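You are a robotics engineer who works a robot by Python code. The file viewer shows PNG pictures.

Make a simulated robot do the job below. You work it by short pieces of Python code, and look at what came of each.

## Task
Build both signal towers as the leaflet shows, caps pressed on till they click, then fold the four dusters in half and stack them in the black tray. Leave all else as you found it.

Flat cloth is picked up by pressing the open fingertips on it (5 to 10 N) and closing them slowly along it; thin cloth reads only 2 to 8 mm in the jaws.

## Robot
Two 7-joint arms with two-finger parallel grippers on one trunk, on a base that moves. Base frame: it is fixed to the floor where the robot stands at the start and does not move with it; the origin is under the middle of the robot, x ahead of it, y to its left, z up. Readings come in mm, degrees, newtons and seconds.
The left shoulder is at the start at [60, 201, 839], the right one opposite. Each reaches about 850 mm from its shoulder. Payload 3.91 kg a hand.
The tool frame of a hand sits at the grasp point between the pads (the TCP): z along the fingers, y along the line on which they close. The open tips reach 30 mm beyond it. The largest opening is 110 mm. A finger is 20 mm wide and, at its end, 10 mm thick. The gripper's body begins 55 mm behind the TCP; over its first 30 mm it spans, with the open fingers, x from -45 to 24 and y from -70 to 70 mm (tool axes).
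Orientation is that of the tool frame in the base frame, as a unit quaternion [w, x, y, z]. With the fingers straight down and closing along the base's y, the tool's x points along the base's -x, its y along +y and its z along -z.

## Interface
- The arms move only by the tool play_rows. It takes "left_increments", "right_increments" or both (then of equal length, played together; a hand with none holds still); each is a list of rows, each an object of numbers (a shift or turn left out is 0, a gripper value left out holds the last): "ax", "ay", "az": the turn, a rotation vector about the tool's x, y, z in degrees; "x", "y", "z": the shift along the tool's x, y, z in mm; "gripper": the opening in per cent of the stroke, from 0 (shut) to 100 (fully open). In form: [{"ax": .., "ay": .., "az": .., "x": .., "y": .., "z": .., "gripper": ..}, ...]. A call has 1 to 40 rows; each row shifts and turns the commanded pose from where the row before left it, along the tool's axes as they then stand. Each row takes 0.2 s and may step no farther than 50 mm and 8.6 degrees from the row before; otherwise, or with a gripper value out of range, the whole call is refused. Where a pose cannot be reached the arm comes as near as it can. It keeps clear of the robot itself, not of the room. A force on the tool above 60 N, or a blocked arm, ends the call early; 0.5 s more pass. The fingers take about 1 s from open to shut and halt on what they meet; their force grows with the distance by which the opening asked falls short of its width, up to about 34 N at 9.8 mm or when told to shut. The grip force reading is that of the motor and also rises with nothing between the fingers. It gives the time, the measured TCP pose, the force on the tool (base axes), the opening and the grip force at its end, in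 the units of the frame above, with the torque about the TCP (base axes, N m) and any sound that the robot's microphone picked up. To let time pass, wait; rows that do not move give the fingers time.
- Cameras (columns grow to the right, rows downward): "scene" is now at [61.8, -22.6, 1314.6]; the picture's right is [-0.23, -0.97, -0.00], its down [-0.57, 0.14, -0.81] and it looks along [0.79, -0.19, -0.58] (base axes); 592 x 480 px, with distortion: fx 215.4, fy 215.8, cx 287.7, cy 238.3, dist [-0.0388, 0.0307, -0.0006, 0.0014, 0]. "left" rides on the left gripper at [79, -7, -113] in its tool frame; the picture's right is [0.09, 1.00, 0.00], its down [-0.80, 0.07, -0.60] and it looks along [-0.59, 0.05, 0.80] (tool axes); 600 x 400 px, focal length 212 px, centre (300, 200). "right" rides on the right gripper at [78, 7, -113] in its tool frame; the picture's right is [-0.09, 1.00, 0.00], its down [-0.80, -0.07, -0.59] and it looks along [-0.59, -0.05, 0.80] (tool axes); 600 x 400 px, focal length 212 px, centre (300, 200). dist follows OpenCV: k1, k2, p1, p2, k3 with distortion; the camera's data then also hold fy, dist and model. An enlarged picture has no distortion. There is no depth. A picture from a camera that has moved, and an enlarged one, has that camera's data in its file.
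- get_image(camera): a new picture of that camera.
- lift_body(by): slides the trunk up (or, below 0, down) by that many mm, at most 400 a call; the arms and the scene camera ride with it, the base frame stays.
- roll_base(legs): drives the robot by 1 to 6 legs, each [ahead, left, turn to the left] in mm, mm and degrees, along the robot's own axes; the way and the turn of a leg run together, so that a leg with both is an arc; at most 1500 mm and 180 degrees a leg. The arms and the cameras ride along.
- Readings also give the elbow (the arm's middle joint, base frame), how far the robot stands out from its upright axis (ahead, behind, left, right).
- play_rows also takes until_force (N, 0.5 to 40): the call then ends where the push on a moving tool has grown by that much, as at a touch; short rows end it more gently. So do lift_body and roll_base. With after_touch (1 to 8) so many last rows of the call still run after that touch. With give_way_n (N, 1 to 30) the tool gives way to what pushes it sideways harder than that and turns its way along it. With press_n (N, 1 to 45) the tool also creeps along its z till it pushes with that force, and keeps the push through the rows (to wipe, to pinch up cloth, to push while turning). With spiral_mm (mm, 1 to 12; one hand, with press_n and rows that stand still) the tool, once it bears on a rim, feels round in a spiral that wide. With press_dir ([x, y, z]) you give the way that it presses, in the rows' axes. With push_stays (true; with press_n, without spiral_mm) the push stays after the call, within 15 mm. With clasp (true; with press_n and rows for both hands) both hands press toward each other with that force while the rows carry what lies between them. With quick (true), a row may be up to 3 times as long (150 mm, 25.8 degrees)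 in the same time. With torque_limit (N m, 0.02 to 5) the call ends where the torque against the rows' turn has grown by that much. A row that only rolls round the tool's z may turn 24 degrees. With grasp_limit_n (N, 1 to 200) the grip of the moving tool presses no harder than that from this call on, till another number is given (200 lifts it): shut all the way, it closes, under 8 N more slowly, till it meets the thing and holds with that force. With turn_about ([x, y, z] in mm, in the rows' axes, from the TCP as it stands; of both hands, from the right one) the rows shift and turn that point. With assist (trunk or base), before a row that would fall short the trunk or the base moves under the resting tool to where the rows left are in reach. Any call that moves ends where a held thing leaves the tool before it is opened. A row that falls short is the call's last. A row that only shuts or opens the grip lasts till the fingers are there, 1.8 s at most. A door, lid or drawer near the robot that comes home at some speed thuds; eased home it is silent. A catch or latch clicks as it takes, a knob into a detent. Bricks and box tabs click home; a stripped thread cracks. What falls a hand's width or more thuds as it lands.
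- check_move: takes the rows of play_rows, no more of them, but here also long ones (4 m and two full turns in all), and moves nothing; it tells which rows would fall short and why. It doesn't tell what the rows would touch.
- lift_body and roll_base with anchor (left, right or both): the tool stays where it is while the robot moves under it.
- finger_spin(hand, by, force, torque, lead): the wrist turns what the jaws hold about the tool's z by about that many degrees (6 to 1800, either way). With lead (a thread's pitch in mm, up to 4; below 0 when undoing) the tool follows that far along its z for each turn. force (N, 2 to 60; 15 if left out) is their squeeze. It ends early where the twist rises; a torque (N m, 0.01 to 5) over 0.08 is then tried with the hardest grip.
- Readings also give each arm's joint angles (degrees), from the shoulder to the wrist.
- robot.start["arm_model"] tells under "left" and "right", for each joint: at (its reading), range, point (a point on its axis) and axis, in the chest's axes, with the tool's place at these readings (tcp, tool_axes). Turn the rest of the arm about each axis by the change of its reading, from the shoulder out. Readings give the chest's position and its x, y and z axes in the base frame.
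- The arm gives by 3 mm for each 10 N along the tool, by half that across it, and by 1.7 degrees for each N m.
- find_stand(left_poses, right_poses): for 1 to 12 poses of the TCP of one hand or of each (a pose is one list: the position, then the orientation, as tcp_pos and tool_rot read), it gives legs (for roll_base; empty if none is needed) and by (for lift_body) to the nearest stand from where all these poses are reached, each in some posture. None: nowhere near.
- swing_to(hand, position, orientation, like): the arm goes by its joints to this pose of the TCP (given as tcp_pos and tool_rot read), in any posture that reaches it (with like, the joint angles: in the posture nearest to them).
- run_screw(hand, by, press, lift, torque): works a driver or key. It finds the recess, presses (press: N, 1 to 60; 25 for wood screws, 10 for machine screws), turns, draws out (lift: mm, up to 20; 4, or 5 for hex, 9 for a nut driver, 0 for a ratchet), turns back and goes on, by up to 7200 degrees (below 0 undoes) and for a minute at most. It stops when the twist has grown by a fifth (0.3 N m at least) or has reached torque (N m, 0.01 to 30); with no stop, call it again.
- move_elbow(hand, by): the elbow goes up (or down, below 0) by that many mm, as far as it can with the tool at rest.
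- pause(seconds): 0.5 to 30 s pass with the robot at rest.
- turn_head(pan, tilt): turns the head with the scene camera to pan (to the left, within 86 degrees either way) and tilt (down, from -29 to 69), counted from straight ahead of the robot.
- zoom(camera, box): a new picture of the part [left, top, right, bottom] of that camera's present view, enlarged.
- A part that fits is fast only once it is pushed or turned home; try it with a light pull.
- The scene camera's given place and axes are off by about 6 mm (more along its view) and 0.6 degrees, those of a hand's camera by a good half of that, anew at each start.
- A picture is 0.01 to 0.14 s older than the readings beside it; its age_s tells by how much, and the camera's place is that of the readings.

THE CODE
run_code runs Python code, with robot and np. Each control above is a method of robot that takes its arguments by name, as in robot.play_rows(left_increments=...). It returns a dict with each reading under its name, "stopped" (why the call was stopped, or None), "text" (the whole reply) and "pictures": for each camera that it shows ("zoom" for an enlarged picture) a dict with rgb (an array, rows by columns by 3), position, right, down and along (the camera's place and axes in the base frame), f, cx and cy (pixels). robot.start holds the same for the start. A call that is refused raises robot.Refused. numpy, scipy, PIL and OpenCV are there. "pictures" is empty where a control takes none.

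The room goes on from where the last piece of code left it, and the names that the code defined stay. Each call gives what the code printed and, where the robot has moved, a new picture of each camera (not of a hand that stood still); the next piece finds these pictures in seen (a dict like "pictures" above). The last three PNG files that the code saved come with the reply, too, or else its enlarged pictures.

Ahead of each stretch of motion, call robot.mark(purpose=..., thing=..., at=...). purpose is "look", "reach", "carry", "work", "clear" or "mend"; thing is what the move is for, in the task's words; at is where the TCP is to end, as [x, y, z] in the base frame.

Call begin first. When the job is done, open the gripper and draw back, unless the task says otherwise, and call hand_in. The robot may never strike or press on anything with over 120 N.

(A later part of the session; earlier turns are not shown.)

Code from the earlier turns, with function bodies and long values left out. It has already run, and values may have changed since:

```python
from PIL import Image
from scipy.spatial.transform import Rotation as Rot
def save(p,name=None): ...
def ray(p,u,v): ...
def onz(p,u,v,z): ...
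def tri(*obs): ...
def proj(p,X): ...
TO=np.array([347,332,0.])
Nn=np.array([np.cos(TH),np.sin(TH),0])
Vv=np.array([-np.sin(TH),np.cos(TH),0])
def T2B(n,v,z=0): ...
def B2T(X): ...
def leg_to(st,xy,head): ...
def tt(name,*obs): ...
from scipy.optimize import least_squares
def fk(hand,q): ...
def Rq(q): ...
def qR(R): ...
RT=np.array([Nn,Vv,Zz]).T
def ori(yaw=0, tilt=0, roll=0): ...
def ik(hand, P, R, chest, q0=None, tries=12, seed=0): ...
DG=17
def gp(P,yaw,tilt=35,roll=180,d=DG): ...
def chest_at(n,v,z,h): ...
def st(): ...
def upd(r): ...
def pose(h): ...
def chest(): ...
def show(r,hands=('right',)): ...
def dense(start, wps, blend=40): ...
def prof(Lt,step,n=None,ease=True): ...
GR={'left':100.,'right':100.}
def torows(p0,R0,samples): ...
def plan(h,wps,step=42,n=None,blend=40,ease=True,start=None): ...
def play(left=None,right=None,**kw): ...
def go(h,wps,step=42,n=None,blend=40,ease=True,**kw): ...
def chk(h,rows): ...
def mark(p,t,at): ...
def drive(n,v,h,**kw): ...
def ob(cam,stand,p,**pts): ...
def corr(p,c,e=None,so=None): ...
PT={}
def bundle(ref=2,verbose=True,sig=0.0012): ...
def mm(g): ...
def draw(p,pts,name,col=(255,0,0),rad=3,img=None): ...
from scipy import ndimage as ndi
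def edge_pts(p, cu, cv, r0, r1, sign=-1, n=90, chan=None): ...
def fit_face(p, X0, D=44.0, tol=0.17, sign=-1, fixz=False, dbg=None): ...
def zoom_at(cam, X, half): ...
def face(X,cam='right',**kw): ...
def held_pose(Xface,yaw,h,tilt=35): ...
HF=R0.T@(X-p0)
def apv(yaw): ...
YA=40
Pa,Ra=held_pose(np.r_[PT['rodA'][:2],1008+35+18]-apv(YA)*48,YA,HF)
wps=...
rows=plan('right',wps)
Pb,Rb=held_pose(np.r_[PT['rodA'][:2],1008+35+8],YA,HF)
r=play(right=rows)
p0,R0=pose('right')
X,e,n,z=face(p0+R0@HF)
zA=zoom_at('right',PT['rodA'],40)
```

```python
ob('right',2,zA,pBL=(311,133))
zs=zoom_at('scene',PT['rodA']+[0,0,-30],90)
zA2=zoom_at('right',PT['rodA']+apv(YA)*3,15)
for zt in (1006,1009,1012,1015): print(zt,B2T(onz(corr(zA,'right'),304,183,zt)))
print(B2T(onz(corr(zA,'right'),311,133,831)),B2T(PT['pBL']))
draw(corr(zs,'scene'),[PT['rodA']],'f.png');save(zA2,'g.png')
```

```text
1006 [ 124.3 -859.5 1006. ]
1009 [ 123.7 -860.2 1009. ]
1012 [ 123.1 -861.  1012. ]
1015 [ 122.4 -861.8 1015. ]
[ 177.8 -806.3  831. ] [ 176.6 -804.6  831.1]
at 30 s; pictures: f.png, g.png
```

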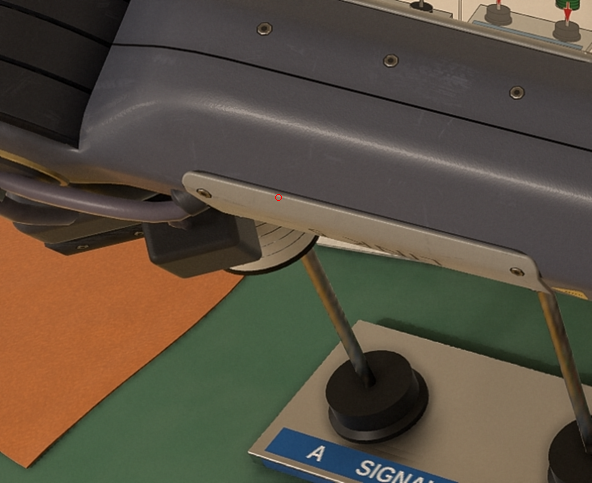

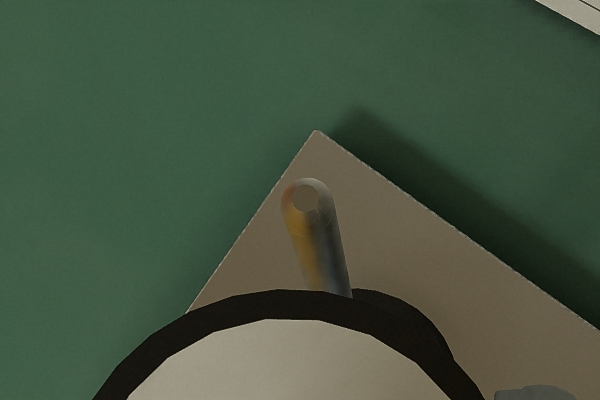

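```python
HF=R0.T@(X-p0)
rodA=T2B(123.3,-860.7,1011)
Pb,Rb=held_pose(np.r_[rodA[:2],1011+35+7],YA,HF)
mark('carry','white module onto rod A',Pb)
r=go('right',[(Pb,Rb,None)],step=25);show(r);print(B2T(Pb))
p0,R0=pose('right')
X,e,n,z=face(p0+R0@HF);print(B2T(X))
zh=zoom_at('right',X,10)
def thru(zh,X,rod,name='f.png'):
    q=corr(zh,'right');ring=lambda C,r:[C+r*np.array([np.cos(a),np.sin(a),0]) for a in np.linspace(0,6.28,16,endpoint=False)]
    im=draw(q,ring(X,4.7)+ring(X-[0,0,35],4.7),None,(255,0,0),1)
    draw(q,ring(np.r_[X[:2],rod[2]],2.2),None,(0,255,255),1,img=im)
    u,v=proj(q,X);u=int(u);v=int(v)
    im.crop((u-60,v-50,u+70,v+60)).resize((780,660),Image.BICUBIC).save(name);print('crop origin',u-60,v-50,'x6; expected tip',proj(q,np.r_[X[:2],rod[2]]))
thru(zh,X,rodA)
```

```text
t 31.2 stopped None
right T [ 115.9 -868.  1051.7] tilt 35.0 yaw 39.9 F [ 0.7  0.5 -0.4] M [-0.07, 0.08, 0.01] gap 48.0 25.8 q [-41.2, 75.3, 56.8, 32.8, 92.1, -80.7, 47.8] elb [   20.7 -1247.9  1143. ]
  > right joints allow a turn about the tool's z of: [120.0, -220.0]
[ 115.6 -868.3 1052.1]
[ 123.6 -860.5 1052.6]
crop origin 237 150 x6; expected tip [325.4 219.6]
at 31 s; pictures: scene, right, f.png
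```

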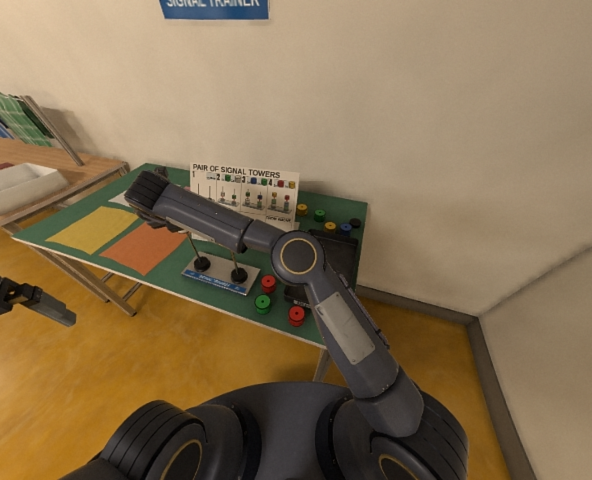

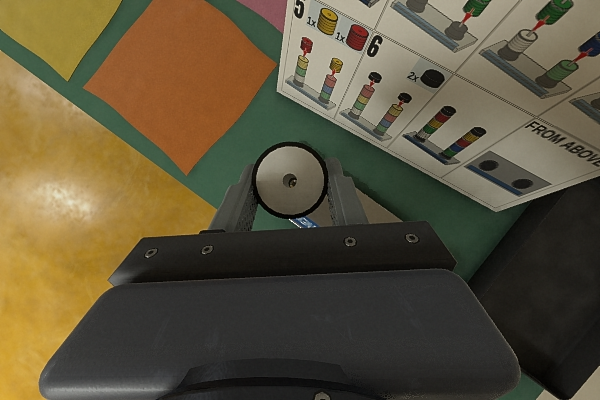

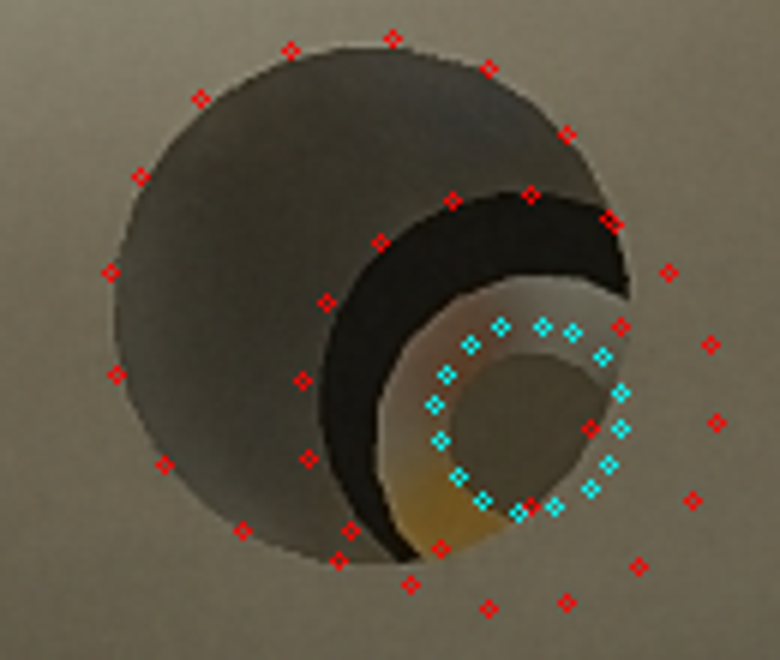

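```python
tip=onz(corr(zh,'right'),237+521/6,150+440/6,1011);print(B2T(tip))
print(B2T(tri((corr(zh,'right'),237+532/6,150+437/6),(corr(zA2,'right'),305.5,198))[0]))
rodA=np.r_[tip[:2],1011]
Pc,Rc=held_pose(np.r_[rodA[:2],1011-20],YA,HF)
Pb,_=held_pose(np.r_[rodA[:2],1011+35+2],YA,HF)
mark('carry','white module down rod A',Pc)
r=go('right',[(Pb,Rc,None,0),(Pc,Rc,None)],step=5,ease=False,until_force=7);show(r)
p0,R0=pose('right')
X,e,n,z=face(p0+R0@HF,dbg='f.png');print(B2T(X),e,n,'in tool',(R0.T@(X-p0)).round(2).tolist())
```

```text
[ 123.1 -860.6 1011. ]
[ 123.3 -860.7 1010.9]
t 34.2 stopped None
right T [ 115.4 -867.5  989.6] tilt 35.0 yaw 39.3 F [ 0.6  0.7 -0.7] M [-0.07, 0.07, -0.01] gap 48.0 26.5 q [-36.5, 77.3, 54.9, 43.2, 90.0, -75.6, 56.1] elb [   43.9 -1254.1  1126. ]
  > right joints allow a turn about the tool's z of: [110.0, -220.0]
[ 123.3 -860.1  990.5] 0.04164157090721332 72 in tool [9.39, -0.65, 5.45]
at 34 s; pictures: scene, right, f.png
```

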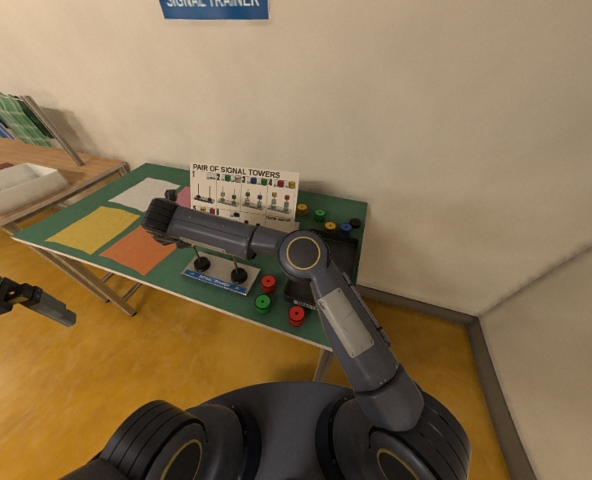

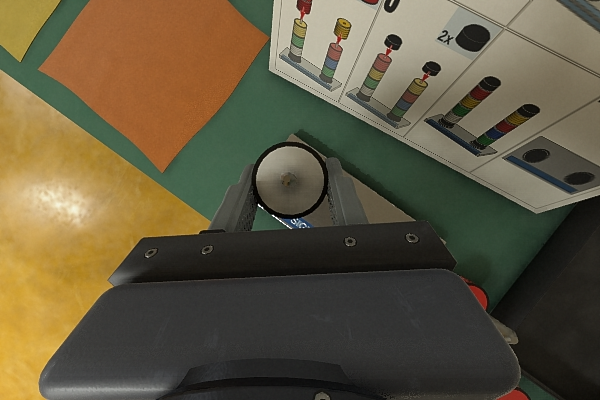

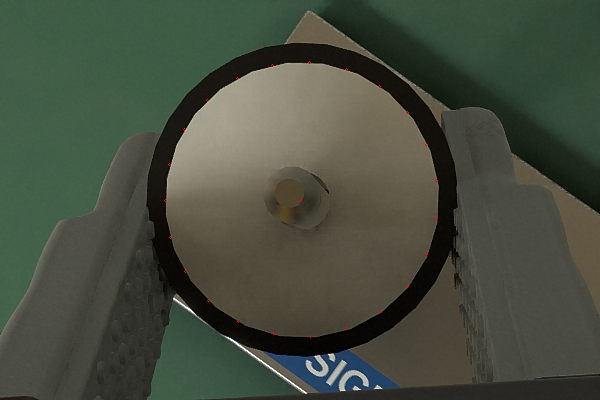

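```python
Pd,Rd=held_pose(np.r_[rodA[:2],880],YA,HF)
mark('carry','white module down rod A',Pd)
r=go('right',[(Pd,Rd,None)],step=5,ease=False,until_force=4);show(r)
p0,R0=pose('right');print('face at',B2T(p0+R0@HF))
```

```text
t 39.3 stopped stopped in row 23 (right hand): the force on the tool changed by as much as was asked; the commanded pose now lies on the row's line, as far along as the tool got
right T [ 114.7 -868.1  889. ] tilt 35.0 yaw 40.5 F [1.1 1.4 0.9] M [-0.1, 0.08, -0.01] gap 48.0 25.9 q [-31.2, 83.2, 52.0, 52.8, 83.9, -67.5, 65.5] elb [   67.7 -1254.3  1086. ]
  > right joints allow a turn about the tool's z of: [110.0, -230.0]
  > stopped in row 23 (right hand): the force on the tool changed by as much as was asked; the commanded pose now lies on the row's line, as far along as the tool got
face at [ 122.4 -860.5  890. ]
at 39 s; pictures: scene, right
```

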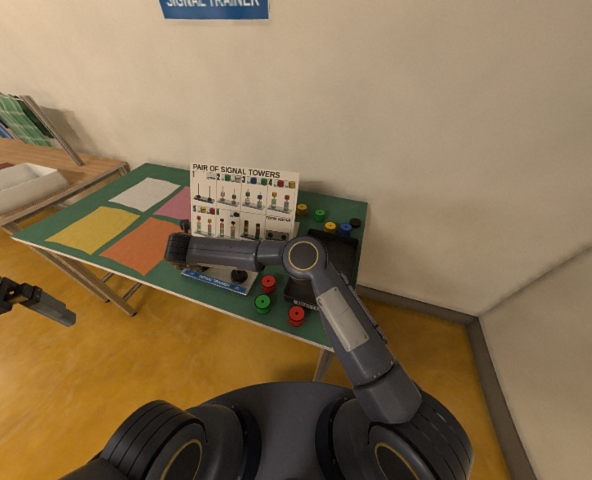

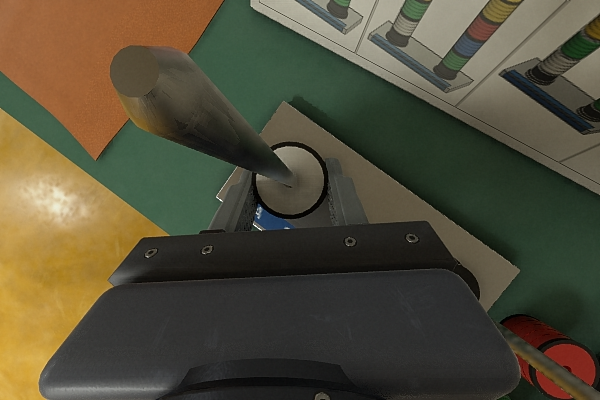

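```python
def boxpts(x,y,z,s=10):
    g=lambda a:np.linspace(a[0],a[1],max(2,int(np.ceil((a[1]-a[0])/s))+1))
    P=np.array(np.meshgrid(g(x),g(y),g(z))).reshape(3,-1).T
    on=(np.isin(P[:,0],x)|np.isin(P[:,1],y)|np.isin(P[:,2],z));return P[on]
def handpts(gap,h='right'):
    out=[]
    for s in (-1,1):
        a=boxpts((-10,10),(gap/2,gap/2+10),(0,30),5);b=boxpts((-10,10),(gap/2,gap/2+17),(-55,0),6)
        out+=[a*[1,s,1],b*[1,s,1]]
    out+=[boxpts((-25,24),(-75,75),(-125,-55)),boxpts((-45,-25),(-30,30),(-85,-55)),boxpts((-70,-25),(-30,30),(-125,-85))]
    Rc=np.array([[0,1,0],[-.8,0,-.6],[-.6,0,.8]]).T
    out+=[boxpts((-24,24),(-24,24),(-45,2))@Rc.T+[79,10 if h=='right' else -7,-113]]
    out+=[np.array([[52*np.cos(a),52*np.sin(a),z] for a in np.linspace(0,6.28,20) for z in range(-255,-120,15)])]
    return np.vstack(out)
CYL={'rodA':(123.2,-860.6,4,1011),'rodB':(123.5,-1010.5,4,1011),'twA':(123.2,-860.6,25,890),'twB':(123.5,-1010.5,29,854),
 'green1':(55.7,-1130.9,25,854),'green2':(530.5,-1193.2,25,854),'red1':(54.3,-1240.3,25,854),'red2':(129.2,-1118.4,25,854),'yel1':(462.2,-1255.2,25,854),'yel2':(543.4,-1105.5,25,854),'blue':(475.3,-1317.1,25,854),'cap1':(542.5,-1350.1,25,841),'cap2':(535.6,-1040,25,841)}
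BOX={'tray':((94,408),(-1382,-1182),861),'plate':((66,179),(-1066,-804),832),'foot':((284,476),(-1135,-700),824)}
LEAF=np.array([[284,-1142,821],[423,-1126,1087],[379,-712,1083.]])
def clearance(W,skip=()):
    # W: points in table axes
    d={}
    for k,(n,v,r_,zt) in CYL.items():
        if k in skip: continue
        a=np.hypot(W[:,0]-n,W[:,1]-v)-r_;b=W[:,2]-zt
        d[k]=float(np.min(np.where((a<0)&(b<0),np.maximum(a,b),np.hypot(np.clip(a,0,None),np.clip(b,0,None)))))
    for k,(n,v,zt) in BOX.items():
        if k in skip: continue
        D=np.c_[np.maximum(n[0]-W[:,0],W[:,0]-n[1]),np.maximum(v[0]-W[:,1],W[:,1]-v[1]),W[:,2]-zt]
        d[k]=float(np.min(np.where((D<0).all(1),D.max(1),np.linalg.norm(np.clip(D,0,None),axis=1))))
    e1=LEAF[0]-LEAF[1];e2=LEAF[2]-LEAF[1];l1=np.linalg.norm(e1);l2=np.linalg.norm(e2);Q=W-LEAF[1]
    a=np.clip(Q@e1/l1,0,l1);b=np.clip(Q@e2/l2,0,l2);d['leaflet']=float(np.min(np.linalg.norm(Q-np.outer(a,e1/l1)-np.outer(b,e2/l2),axis=1)))
    return d
def sweep(h,rows,held=None,skip=(),start=None,lim=25,gap=None):
    p,R=start or pose(h);g=GR[h]*1.1 if gap is None else gap;best={}
    for i,row in enumerate(rows):
        d=np.array([row.get(k,0) for k in 'xyz']);a=np.radians([row.get(k,0) for k in ('ax','ay','az')])
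        if 'gripper' in row: g=row['gripper']*1.1
        H=handpts(48 if held is not None else g,h)
        if held is not None:
            up=np.array([np.sin(np.radians(35)),0,-np.cos(np.radians(35))]);e1=np.array([0,1.,0]);e2=np.cross(up,e1)
            H=np.vstack([H,[held-up*k+25*(e1*np.cos(t)+e2*np.sin(t)) for k in (0,18,36) for t in np.linspace(0,6.28,20)]])
        for u in (.25,.5,.75,1):
            W=(p+R@d*u+H@(R@Rot.from_rotvec(a*u).as_matrix()).T-TO)@RT
            for k,v in clearance(W,skip).items():
                if v<best.get(k,(1e9,))[0]: best[k]=(round(v),i)
        p=p+R@d;R=R@Rot.from_rotvec(a).as_matrix()
    print(len(rows),'rows; near:',{k:v for k,v in best.items() if v[0]<lim})
p0,R0=pose('right')
Pg,Rg=gp((55.7,-1130.9,839.5),30)
GR['right']=mm(66)
wps=[(p0-apv(40)*70+[0,0,50],R0,None,40),(T2B(15,-1020,960),ori(33,35,180),None,60),(Pg+[0,0,75],Rg,None)]
rows=plan('right',wps);sweep('right',rows,lim=50);chk('right',rows)
```

```text
10 rows; near: {'rodA': (16, 0), 'rodB': (29, 3), 'twA': (8, 0), 'green1': (45, 9), 'tray': (43, 9), 'plate': (29, 0)}
every row is in reach
at 39 s; pictures: scene
```

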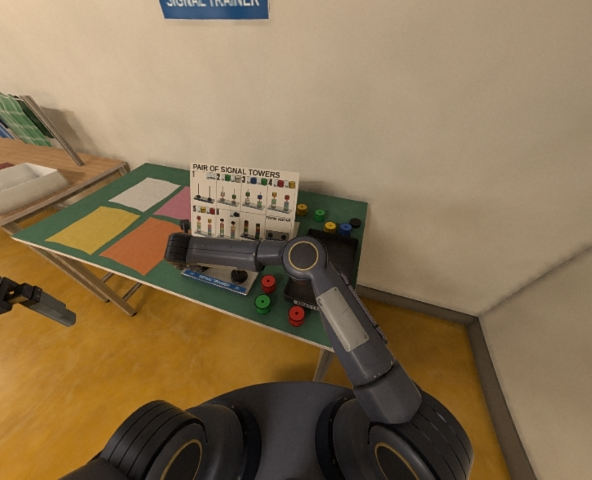

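```python
mark('clear','white module',p0)
r=play(right=[dict(gripper=mm(66))]);show(r)
p1,R1=pose('right')
X,e,n,z=face(p1+R1@HF);print('white face',B2T(X),e,n)
mark('reach','green module',Pg)
wps=[(p0-apv(40)*70+[0,0,50],R0,None,40),(T2B(15,-1020,960),ori(33,35,180),None,60),(Pg+[0,0,75],Rg,None)]
r=go('right',wps);show(r)
for nm in ('green1','red2','red1'):
    X,e,n,z=face(PT[nm]);print(nm,B2T(X),e,n)
```

```text
t 40.1 stopped None
right T [ 114.5 -868.2  888.9] tilt 34.9 yaw 40.5 F [0.4 0.6 0.2] M [-0.08, 0.06, -0.01] gap 66.0 0.1 q [-31.3, 83.2, 52.1, 52.8, 83.9, -67.6, 65.5] elb [   67.7 -1254.3  1086. ]
  > right joints allow a turn about the tool's z of: [110.0, -230.0]
white face [ 122.5 -860.5  889.8] 0.04324878721921621 70
t 42.6 stopped None
right T [   46.8 -1136.8   927.7] tilt 35.4 yaw 30.6 F [0.3 0.4 0.6] M [-0.09, 0.1, 0.0] gap 66.0 0.1 q [-8.4, 50.5, 60.6, 118.8, 88.1, -75.8, 105.7] elb [  110.2 -1439.6  1203. ]
  > right joints allow a turn about the tool's z of: [60.0, -270.0]
green1 [   56.8 -1130.9   853.5] 0.051094847580960945 72
red2 [  130.5 -1118.3   853.5] 0.06284553007276195 72
red1 [   55.2 -1240.7   853.3] 0.38016862438663956 66
at 43 s; pictures: scene, right, 085_zoom.png, 087_zoom.png, 089_zoom.png
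```

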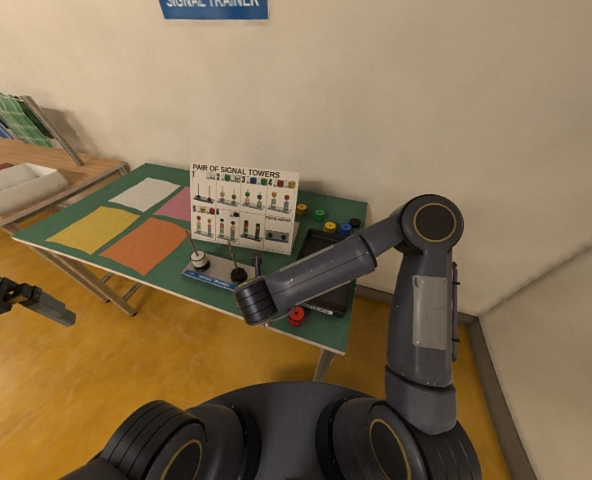

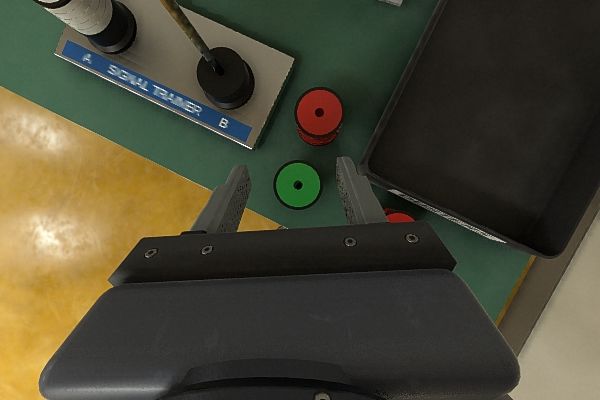

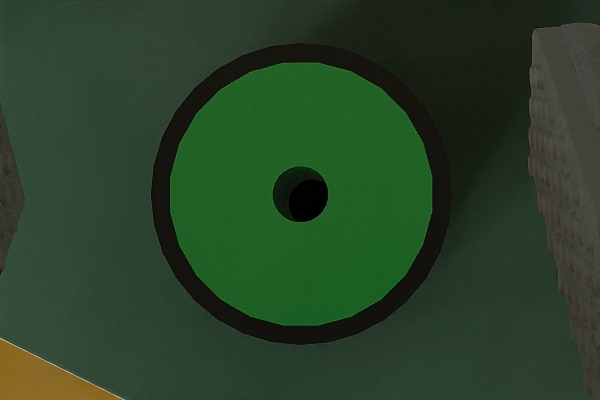

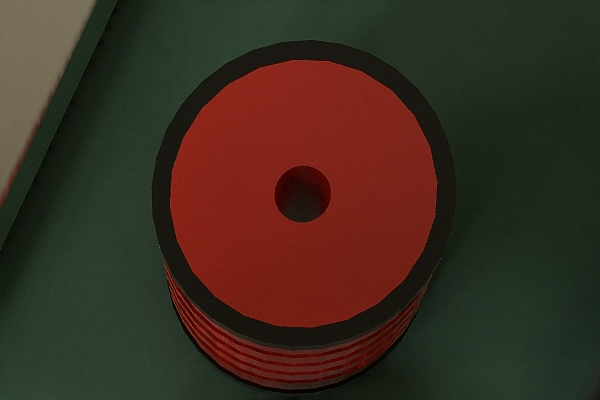

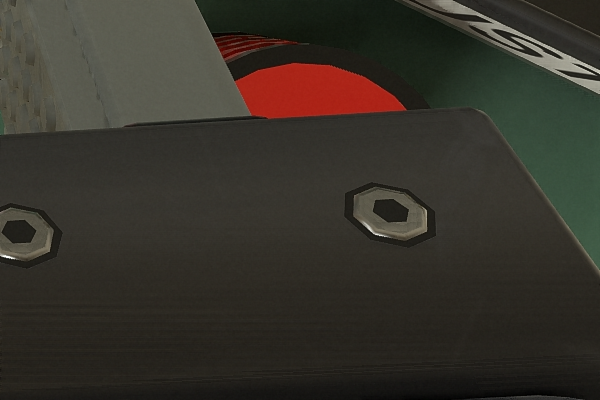

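```python
zB=zoom_at('right',T2B(124.8,-1010.6,854),40)
ring=lambda C,r_,n=24:[C+r_*np.array([np.cos(a),np.sin(a),0]) for a in np.linspace(0,6.283,n,endpoint=False)]
q=dict(corr(zB,'right'));q['rgb']=np.clip(q['rgb'].astype(float)*2.5,0,255).astype(np.uint8)
draw(q,ring(T2B(124.8,-1010.6,854),25)+ring(T2B(124.8,-1010.6,854),4,8),'g.png',rad=1)
def pick(Pt,yaw,name,zg=839.5,d=DG,lim=28):
    P,R=gp((Pt[0],Pt[1],zg),yaw,d=d)
    mark('reach',name,P)
    rows=plan('right',[(P,R,None)],step=30);sweep('right',rows,lim=12)
    r=play(right=rows);show(r)
    r=play(right=[dict(gripper=0)],grasp_limit_n=lim);show(r)
def inhand(dbg=None):
    global HF
    p0,R0=pose('right');X,e,n,z=face(p0+R0@HF,dbg=dbg);HF=R0.T@(X-p0);print('face',B2T(X),round(e,2),n,'in tool',HF.round(2).tolist());return X
pick((56.8,-1130.9),30,'green module');inhand('f.png')
```

```text
5 rows; near: {'green1': (7, 2)}
t 44.1 stopped None
right T [   47.9 -1135.5   853.5] tilt 34.7 yaw 29.2 F [0.3 0.5 0.6] M [-0.09, 0.09, -0.02] gap 66.0 0.0 q [-10.1, 59.9, 51.6, 121.1, 76.6, -74.0, 114.9] elb [  127.3 -1402.7  1166. ]
  > right joints allow a turn about the tool's z of: [60.0, -290.0]
t 45.4 stopped None
right T [   48.  -1135.6   853.3] tilt 35.0 yaw 29.4 F [ 1.2 -0.7  2.5] M [-0.08, 0.1, 0.02] gap 49.0 26.3 q [-10.1, 59.9, 51.4, 121.3, 76.1, -74.0, 115.3] elb [  127.3 -1402.7  1166. ]
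  > right joints allow a turn about the tool's z of: [60.0, -290.0]
face [   56.2 -1130.    853.9] 0.05 72 in tool [8.45, -0.86, 5.16]
at 45 s; pictures: scene, right, g.png, f.png
```

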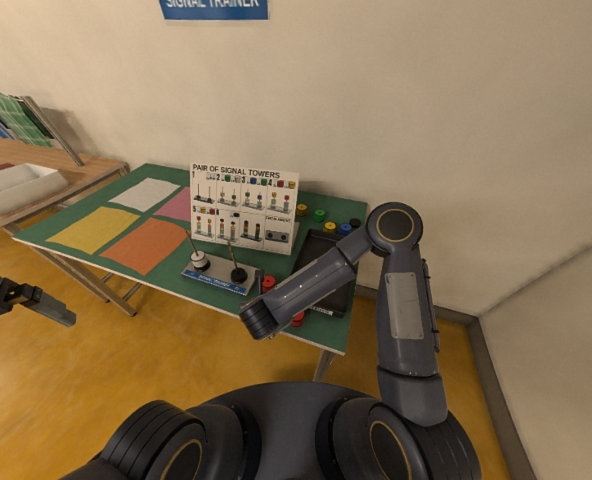

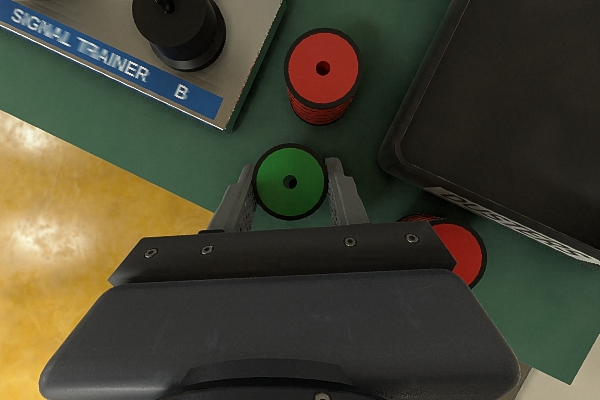

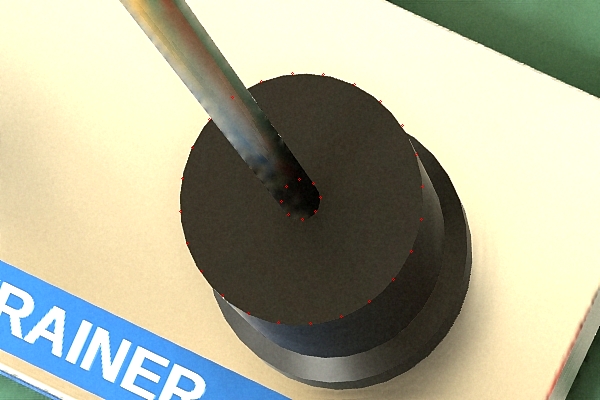

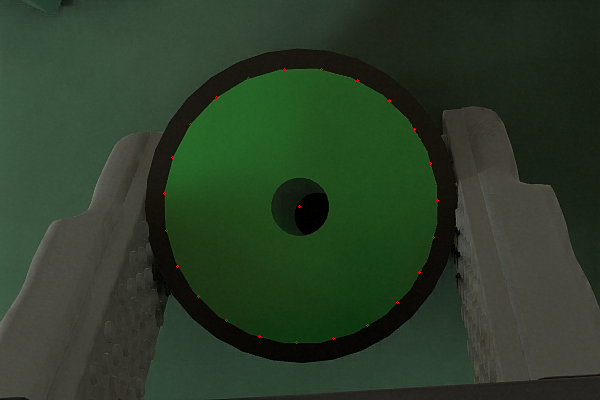

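```python
rodB=T2B(124.8,-1010.6,1011);YB=30
CYL.pop('green1');CYL['rodB']=(124.8,-1010.6,4,1011);CYL['twB']=(124.8,-1010.6,29,854)
def look_hole(rod):
    global zh,XH
    XH=inhand();zh=zoom_at('right',XH,10);thru(zh,XH,rod)
p0,R0=pose('right')
Pb,Rb=held_pose(np.r_[rodB[:2],1011+36+6],YB,HF)
wps=[(np.r_[p0[:2]*.85+Pb[:2]*.15,1072],R0,None,70),(Pb+[0,0,10],Rb,None,10),(Pb,Rb,None)]
rows=plan('right',wps);sweep('right',rows,held=HF)
mark('carry','green module to rod B',Pb)
r=play(right=rows);show(r);look_hole(rodB)
```

```text
11 rows; near: {'rodB': (18, 9), 'red2': (22, 1), 'tray': (24, 0)}
t 48.1 stopped None
right T [  118.  -1015.1  1051.1] tilt 34.8 yaw 30.2 F [ 0.5  0.6 -0.4] M [-0.08, 0.08, -0.01] gap 49.0 26.3 q [-20.5, 55.8, 59.7, 76.9, 95.6, -83.7, 74.3] elb [   89.4 -1378.1  1200. ]
  > right joints allow a turn about the tool's z of: [100.0, -240.0]
face [  126.2 -1009.6  1051.7] 0.05 72 in tool [8.47, -0.67, 5.12]
crop origin 239 149 x6; expected tip [327.  215.8]
at 48 s; pictures: scene, right, f.png
```

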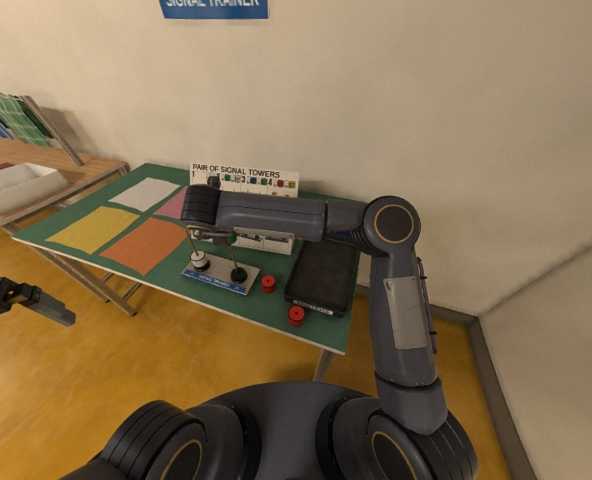

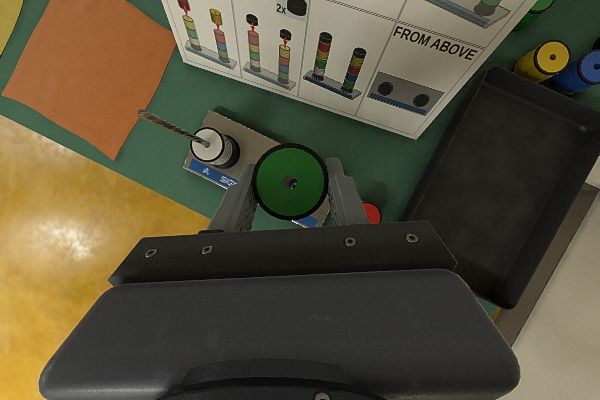

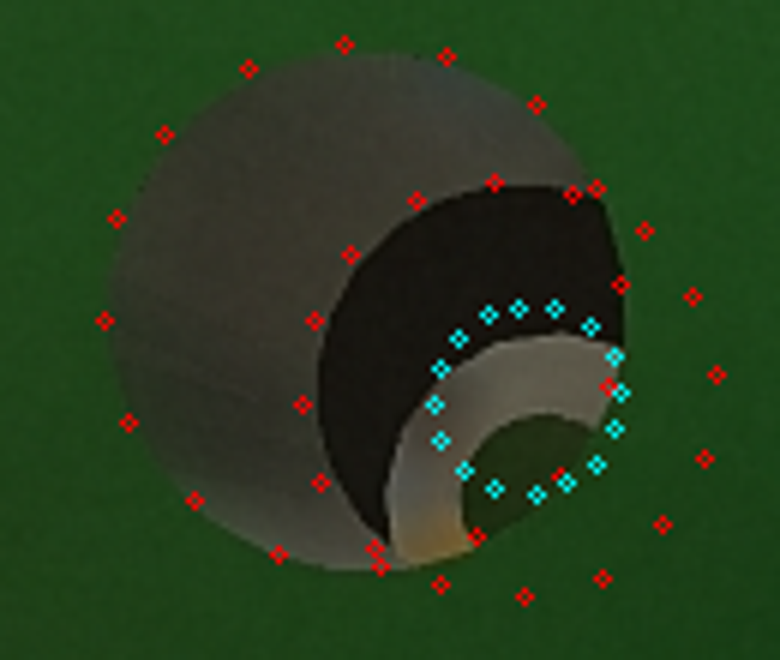

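```python
def thread(rod,yaw,zface,name,fast=True):
    Pb,Rb=held_pose(np.r_[rod[:2],1011+36+1.5],yaw,HF)
    Pc,_=held_pose(np.r_[rod[:2],max(1011+12,zface+12)],yaw,HF)
    Pd,_=held_pose(np.r_[rod[:2],zface-6],yaw,HF)
    mark('carry',name,Pd)
    rows=plan('right',[(Pb,Rb,None)],n=2,ease=False)+plan('right',[(Pd,Rb,None)],step=5,ease=False,start=(Pb,Rb))
    r=play(right=rows,until_force=5);show(r)
    p0,R0=pose('right');X=p0+R0@HF;print('face at',B2T(X));return X[2]
tip=onz(corr(zh,'right'),239+536/6,149+494/6,1011);print(B2T(tip))
rodB=np.r_[tip[:2],1011]
thread(rodB,YB,890,'green module down rod B')
```

```text
[  124.3 -1010.7  1011. ]
t 55.7 stopped stopped in row 35 (right hand): the force on the tool changed by as much as was asked; the commanded pose now lies on the row's line, as far along as the tool got
right T [  115.7 -1016.7   889.2] tilt 34.8 yaw 30.2 F [1.2 1.3 0.9] M [-0.04, 0.07, -0.01] gap 49.0 26.3 q [-15.9, 66.7, 51.0, 90.8, 81.7, -71.9, 91.7] elb [  120.8 -1357.5  1142. ]
  > right joints allow a turn about the tool's z of: [80.0, -260.0]
  > stopped in row 35 (right hand): the force on the tool changed by as much as was asked; the commanded pose now lies on the row's line, as far along as the tool got
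face at [  123.9 -1011.2   889.8]
at 56 s; pictures: scene, right
```

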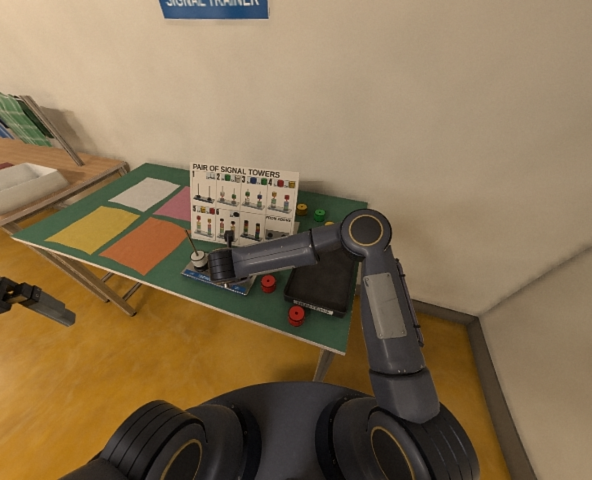

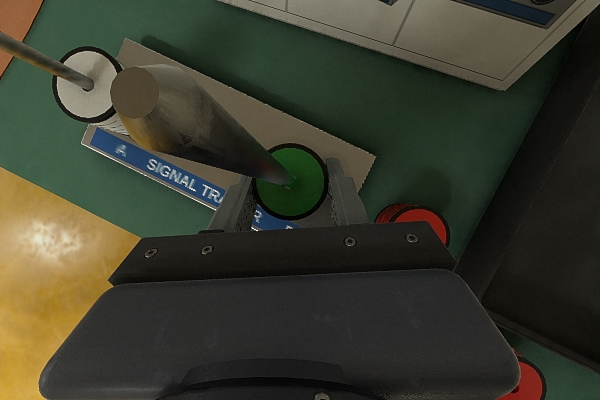

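```python
CYL['twB']=(124.5,-1010.7,25,890)
p0,R0=pose('right');GR['right']=mm(66)
Pg,Rg=gp((530.5,-1193.2,839.5),30)
wps=[(p0-apv(30)*62+[0,0,45],R0,None,35),(T2B(70,-1170,965),ori(30,35,180),None,70),(T2B(330,-1280,965),ori(28,35,180),None,90),(Pg+[0,0,70],Rg,None,35),(Pg,Rg,None)]
rows=plan('right',wps);sweep('right',rows,lim=40);chk('right',rows)
o=ik('right',Pg,Rg,chest(),q0=[23,67,49,52,97,-51,31],tries=1);print(o)
c=chest();print([B2T(c[0]+c[1]@p) for p in fk('right',o[0][1])[2]])
```

```text
21 rows; near: {'rodB': (16, 0), 'twB': (7, 0), 'green2': (8, 19), 'red2': (39, 1), 'yel1': (19, 20), 'yel2': (22, 19), 'blue': (38, 20), 'tray': (23, 20), 'plate': (29, 0), 'foot': (36, 20)}
every row is in reach
[(35.7318965781546, array([ 13.2,  78.2,  59.7,  37.7,  94. , -54.7,  15.1]))]
[array([ -164.9, -1446.9,   836.8]), array([ -144.6, -1498. ,   988.2]), array([  -44.4, -1488.6,  1000.1]), array([  189.6, -1466.7,  1027.8]), array([  263.4, -1399.6,  1025.7]), array([  420.3, -1256.9,  1021.4]), array([  455. , -1236.8,   964. ])]
at 56 s; pictures: scene
```

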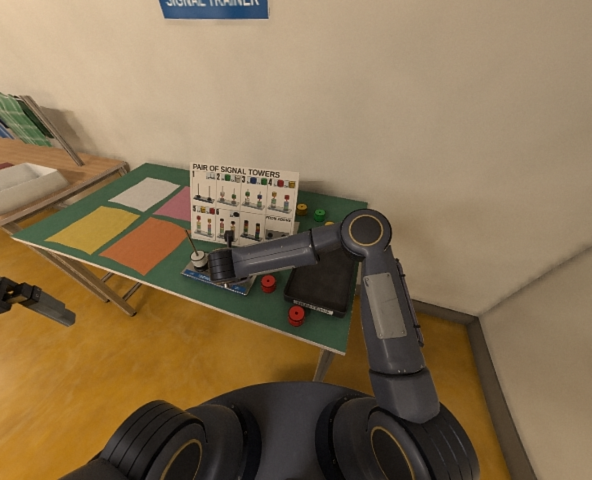

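```python
def release(name,g=66):
    mark('clear',name,pose('right')[0]);r=play(right=[dict(gripper=mm(g))])
    p1,R1=pose('right');X,e,n,z=face(p1+R1@HF);print('released; face',B2T(X),round(e,2),r['stopped']);return X
def close_if_centred(Pt,lim=28):
    global HF
    X,e,n,z=face(T2B(Pt[0],Pt[1],853.6));p0,R0=pose('right');h=R0.T@(X-p0);print('before closing',B2T(X),round(e,2),'in tool',h)
    assert np.linalg.norm(h-[8.7,-.7,5.2])<3.5 and st()['stopped'] is None
    r=play(right=[dict(gripper=0)],grasp_limit_n=lim);show(r);HF=h;inhand()
release('green module')
mark('reach','green module',Pg)
r=go('right',wps);show(r)
close_if_centred((530.5,-1193.2));CYL.pop('green2')
p0,R0=pose('right')
Pb,Rb=held_pose(np.r_[rodA[:2],1011+36+6],YA,HF)
wps=[(p0+[0,0,85]-Vv*15,R0,None,40),(T2B(330,-1280,1030),ori(30,35,180),None,90),(T2B(130,-1080,1072),ori(38,35,180),None,80),(Pb+[0,0,12],Rb,None,10),(Pb,Rb,None)]
rows=plan('right',wps);sweep('right',rows,held=HF,lim=40);save(seen['scene']['rgb'][:10,:10],'f.png')
```

```text
released; face [  124.  -1011.1   889.8] 0.06 None
t 61.2 stopped None
right T [  522.2 -1198.9   853.5] tilt 35.2 yaw 29.9 F [0.6 0.4 0.6] M [-0.07, 0.11, 0.01] gap 66.1 0.0 q [13.4, 77.3, 58.4, 39.0, 94.8, -54.1, 16.3] elb [  189.7 -1471.2  1032. ]
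  > right joints allow a turn about the tool's z of: [150.0, -180.0]
before closing [  530.1 -1193.7   853.7] 0.04 in tool [ 7.9 -0.6  5.3]
t 62.5 stopped None
right T [  521.7 -1198.8   853.7] tilt 35.0 yaw 29.8 F [ 0.4 -0.   0.6] M [-0.07, 0.08, -0.02] gap 48.8 26.0 q [13.2, 77.3, 58.4, 38.9, 94.8, -54.4, 16.3] elb [  189.9 -1470.3  1032. ]
  > right joints allow a turn about the tool's z of: [150.0, -180.0]
face [  530.  -1193.    853.8] 0.05 72 in tool [8.27, -0.89, 5.73]
22 rows; near: {'rodA': (19, 20), 'rodB': (22, 17), 'yel1': (23, 0), 'yel2': (29, 0), 'tray': (27, 0)}
at 62 s; pictures: scene, right, f.png
```

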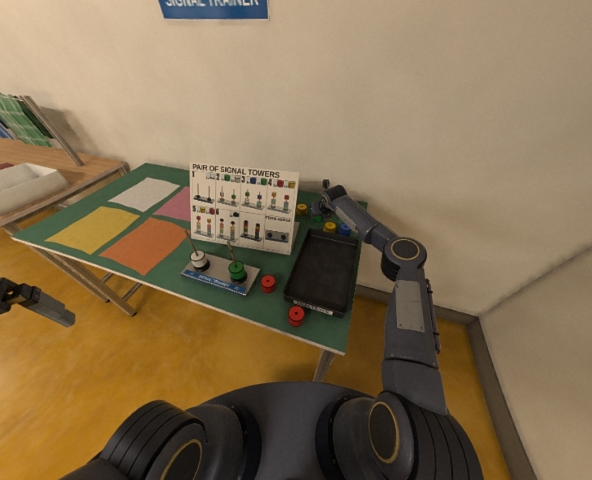

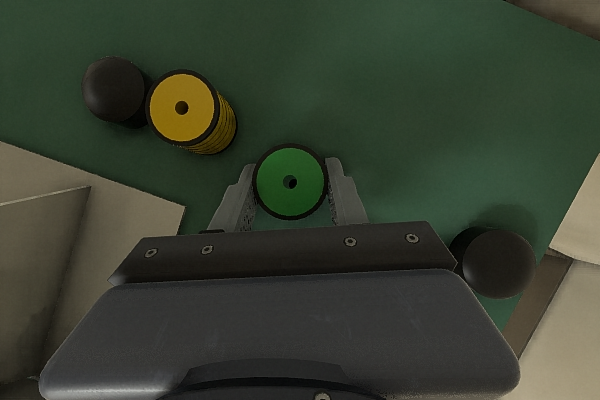

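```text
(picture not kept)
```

```python
zc1=zoom_at('right',T2B(542.5,-1350.1,830),45);zc2=zoom_at('right',T2B(535.6,-1040,830),45)
def bright(p,k=3):
    q=dict(p);q['rgb']=np.clip(p['rgb'].astype(float)*k,0,255).astype(np.uint8);return q
draw(bright(corr(zc1,'right')),ring(T2B(542.5,-1350.1,838),25)+ring(T2B(542.5,-1350.1,818),25),'c1.png',rad=1)
draw(bright(corr(zc2,'right')),ring(T2B(535.6,-1040,838),25)+ring(T2B(535.6,-1040,818),25),'c2.png',rad=1)
mark('carry','green module to rod A',Pb)
r=play(right=rows);show(r);look_hole(rodA)
```

```text
t 67.3 stopped None
right T [ 113.7 -869.6 1051.9] tilt 35.4 yaw 40.0 F [ 0.6  0.5 -0.6] M [-0.04, 0.09, 0.02] gap 48.8 26.3 q [-40.9, 74.4, 55.5, 34.5, 93.1, -80.1, 48.9] elb [   21.9 -1251.3  1146. ]
  > right joints allow a turn about the tool's z of: [120.0, -220.0]
face [ 120.8 -862.6 1052. ] 0.04 72 in tool [8.15, -0.71, 5.64]
crop origin 239 149 x6; expected tip [326.7 218.2]
at 67 s; pictures: scene, right, c1.png, c2.png, f.png
```

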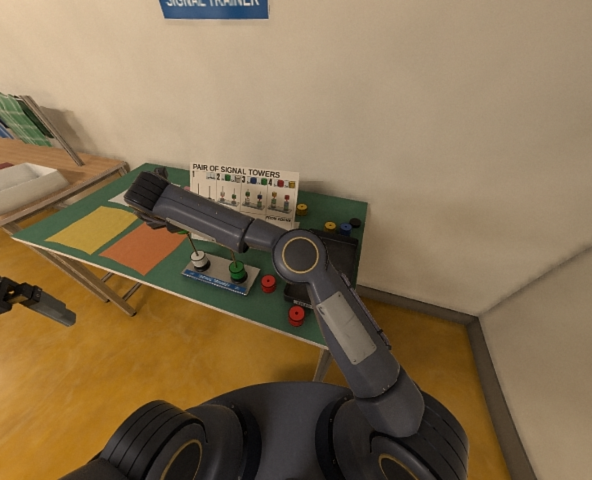

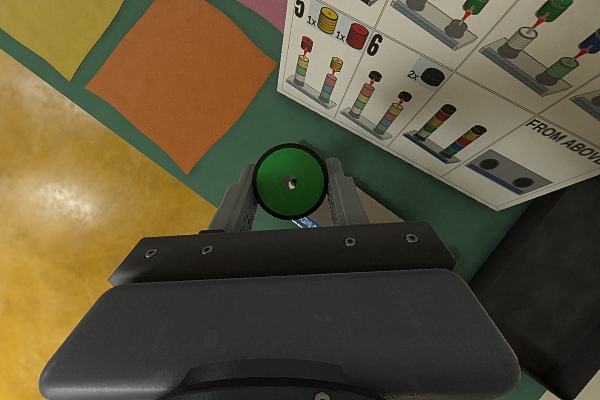

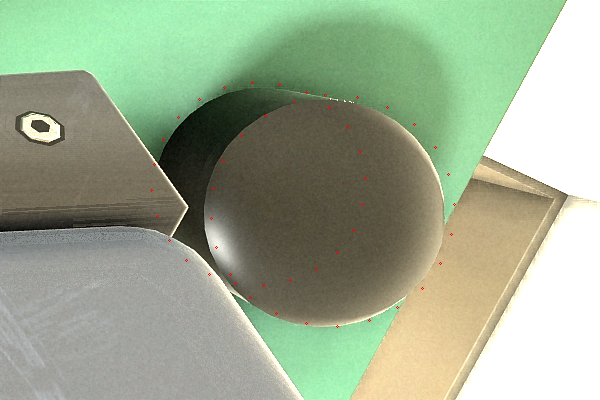

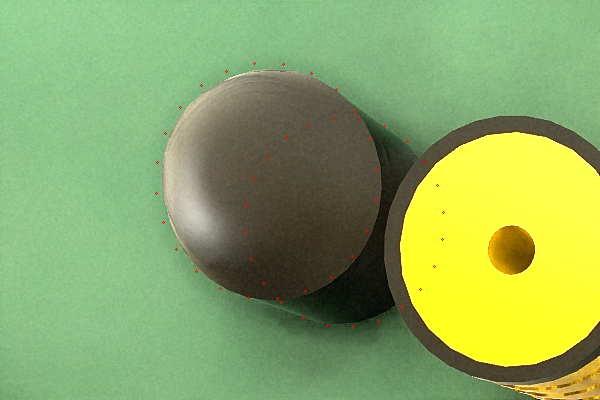

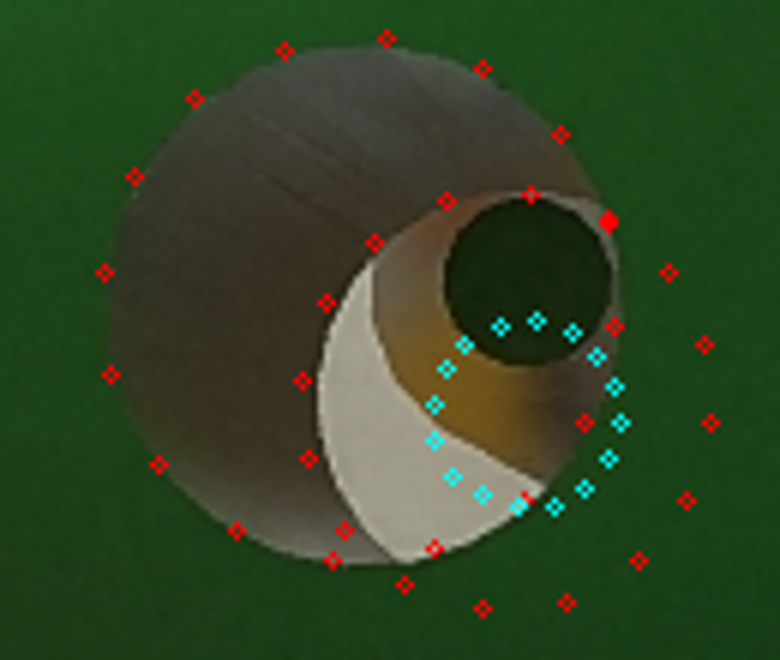

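```python
CMD={h:pose(h) for h in ('left','right')}
def integ(p,R,rows):
    out=[(p,R)]
    for row in rows:
        p=p+R@np.array([row.get(k,0) for k in 'xyz']);R=R@Rot.from_rotvec(np.radians([row.get(k,0) for k in ('ax','ay','az')])).as_matrix();out.append((p,R))
    return out
def reset_cmd(*hs):
    for h in hs or ('left','right'): CMD[h]=pose(h)
def play(left=None,right=None,**kw):
    a={}
    if left: a['left_increments']=left
    if right: a['right_increments']=right
    r=upd(robot.play_rows(**a,**kw))
    for h,rows in (('left',left),('right',right)):
        if not rows: continue
        for row in rows:
            if 'gripper' in row: GR[h]=row['gripper']
        tr=integ(*CMD[h],rows);pm,Rm=pose(h)
        if r['stopped'] or 'press_n' in kw or 'give_way_n' in kw or 'assist' in kw:
            k=int(np.argmin([np.linalg.norm(p-pm) for p,R in tr]));p,R=pm,tr[k][1]
        else: p,R=tr[-1]
        e=Rot.from_matrix(R.T@Rm).as_rotvec();moved=np.linalg.norm(tr[-1][0]-tr[0][0])>3
        if np.degrees(np.linalg.norm(e))>1.6 or np.linalg.norm(pm-p)>6: CMD[h]=(pm,Rm)
        elif moved: CMD[h]=(p+0.6*(pm-p),R@Rot.from_rotvec(e*0.3).as_matrix())
        else: CMD[h]=(p,R)
    return r
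def plan(h,wps,step=42,n=None,blend=40,ease=True,start=None):
    p0,R0=start or CMD[h];at,Lt=dense((p0,R0,GR[h]),wps,blend)
    useg=any(w[2] is not None for w in wps)
    sm=[at(s) for s in prof(Lt,step,n,ease)]
    return torows(p0,R0,[(p,R,g if useg else None) for p,R,g in sm])
def drive(n,v,h,**kw):
    r=upd(robot.roll_base(legs=[leg_to(st(),T2B(n,v),h+15)],**kw));reset_cmd();return r
tip=onz(corr(zh,'right'),239+518/6,149+281/6,1011);print(B2T(tip))
rodA=(rodA+tip)/2
thread(rodA,YA,926,'green module down rod A')
```

```text
[ 123.2 -860.6 1011. ]
t 73.6 stopped stopped in row 28 (right hand): the force on the tool changed by as much as was asked; the commanded pose now lies on the row's line, as far along as the tool got
right T [ 115.7 -867.6  925.8] tilt 34.8 yaw 40.2 F [0.9 0.9 0.6] M [-0.06, 0.07, -0.03] gap 48.8 25.4 q [-33.3, 80.1, 51.3, 50.0, 88.4, -69.5, 62.0] elb [   58.9 -1256.   1105. ]
  > right joints allow a turn about the tool's z of: [110.0, -230.0]
  > stopped in row 28 (right hand): the force on the tool changed by as much as was asked; the commanded pose now lies on the row's line, as far along as the tool got
face at [ 122.8 -860.7  925.8]
at 74 s; pictures: scene, right
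```

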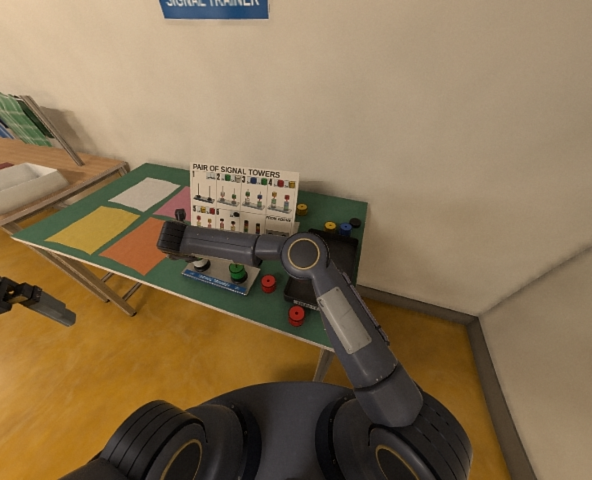

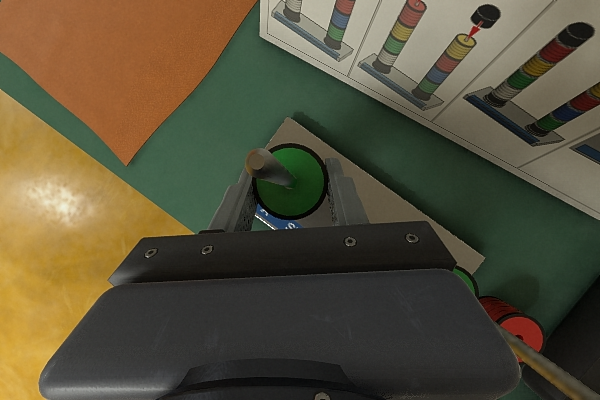

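```python
CYL['twA']=(123.1,-860.6,25,926);CYL['cap1']=(541.5,-1349.5,25,841);CYL['cap2']=(535,-1040.5,25,841)
def yawscan(nm,yaws,gap=60,zg=839.5,d=DG,tilt=35):
    n,v=CYL[nm][:2]
    for y in yaws:
        P,R=gp((n,v,zg),y,tilt,d=d);W=(P+handpts(gap)@R.T-TO)@RT;cl=clearance(W,(nm,))
        o=ik('right',P,R,chest(),q0=[23,67,49,52,97,-51,31],tries=1)
        print(nm,y,[(k,round(x)) for k,x in sorted(cl.items(),key=lambda a:a[1])[:3]],[(round(m),q.round()) for m,q in o])
yawscan('blue',[-50,-40,50,60,65,70,80])
```

```text
blue -50 [('yel1', 7), ('tray', 12), ('leaflet', 25)] [(35, array([  1.,  70.,  21.,  42., 104., -80.,  99.]))]
blue -40 [('yel1', 3), ('tray', 12), ('cap1', 32)] [(42, array([  4.,  66.,  23.,  51., 100., -73.,  96.]))]
blue 50 [('yel1', 0), ('cap1', 7), ('tray', 12)] [(48, array([ 41.,  70.,  72.,  66., 102., -55.,  -9.]))]
blue 60 [('yel1', 6), ('cap1', 9), ('tray', 12)] [(45, array([ 41.,  73.,  76.,  60., 106., -60., -25.]))]
blue 65 [('cap1', 9), ('yel1', 10), ('tray', 13)] [(44, array([ 40.,  74.,  78.,  57., 108., -63., -32.]))]
blue 70 [('cap1', 7), ('yel1', 13), ('tray', 14)] [(42, array([ 39.,  76.,  79.,  53., 110., -66., -40.]))]
blue 80 [('cap1', 7), ('tray', 16), ('yel1', 19)] [(41, array([ 36.,  77.,  81.,  45., 113., -74., -54.]))]
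at 74 s; pictures: none, as the robot has not moved
```

```python
def from_A(): 
    p0,R0=CMD['right'];return [(p0-apv(YA)*55+[0,0,max(45,1000-p0[2])],R0,None,30),(T2B(60,-1010,1075),ori(40,35,180),None,60)]
release('green module')
Pg,Rg=gp((475.3,-1317.1,839.5),65)
wps=from_A()+[(T2B(280,-1270,1020),ori(52,35,180),None,100),(Pg+[0,0,75],Rg,mm(60))]
rows=plan('right',wps);sweep('right',rows,lim=45);print(robot.check_move(right_increments=rows)['text'])
```

```text
released; face [ 122.5 -860.6  925.8] 0.04 None
21 rows; near: {'rodA': (21, 0), 'rodB': (22, 5), 'twA': (8, 1), 'blue': (44, 20)}
every row is in reach
at 74 s; pictures: scene, right, 132_zoom.png
```

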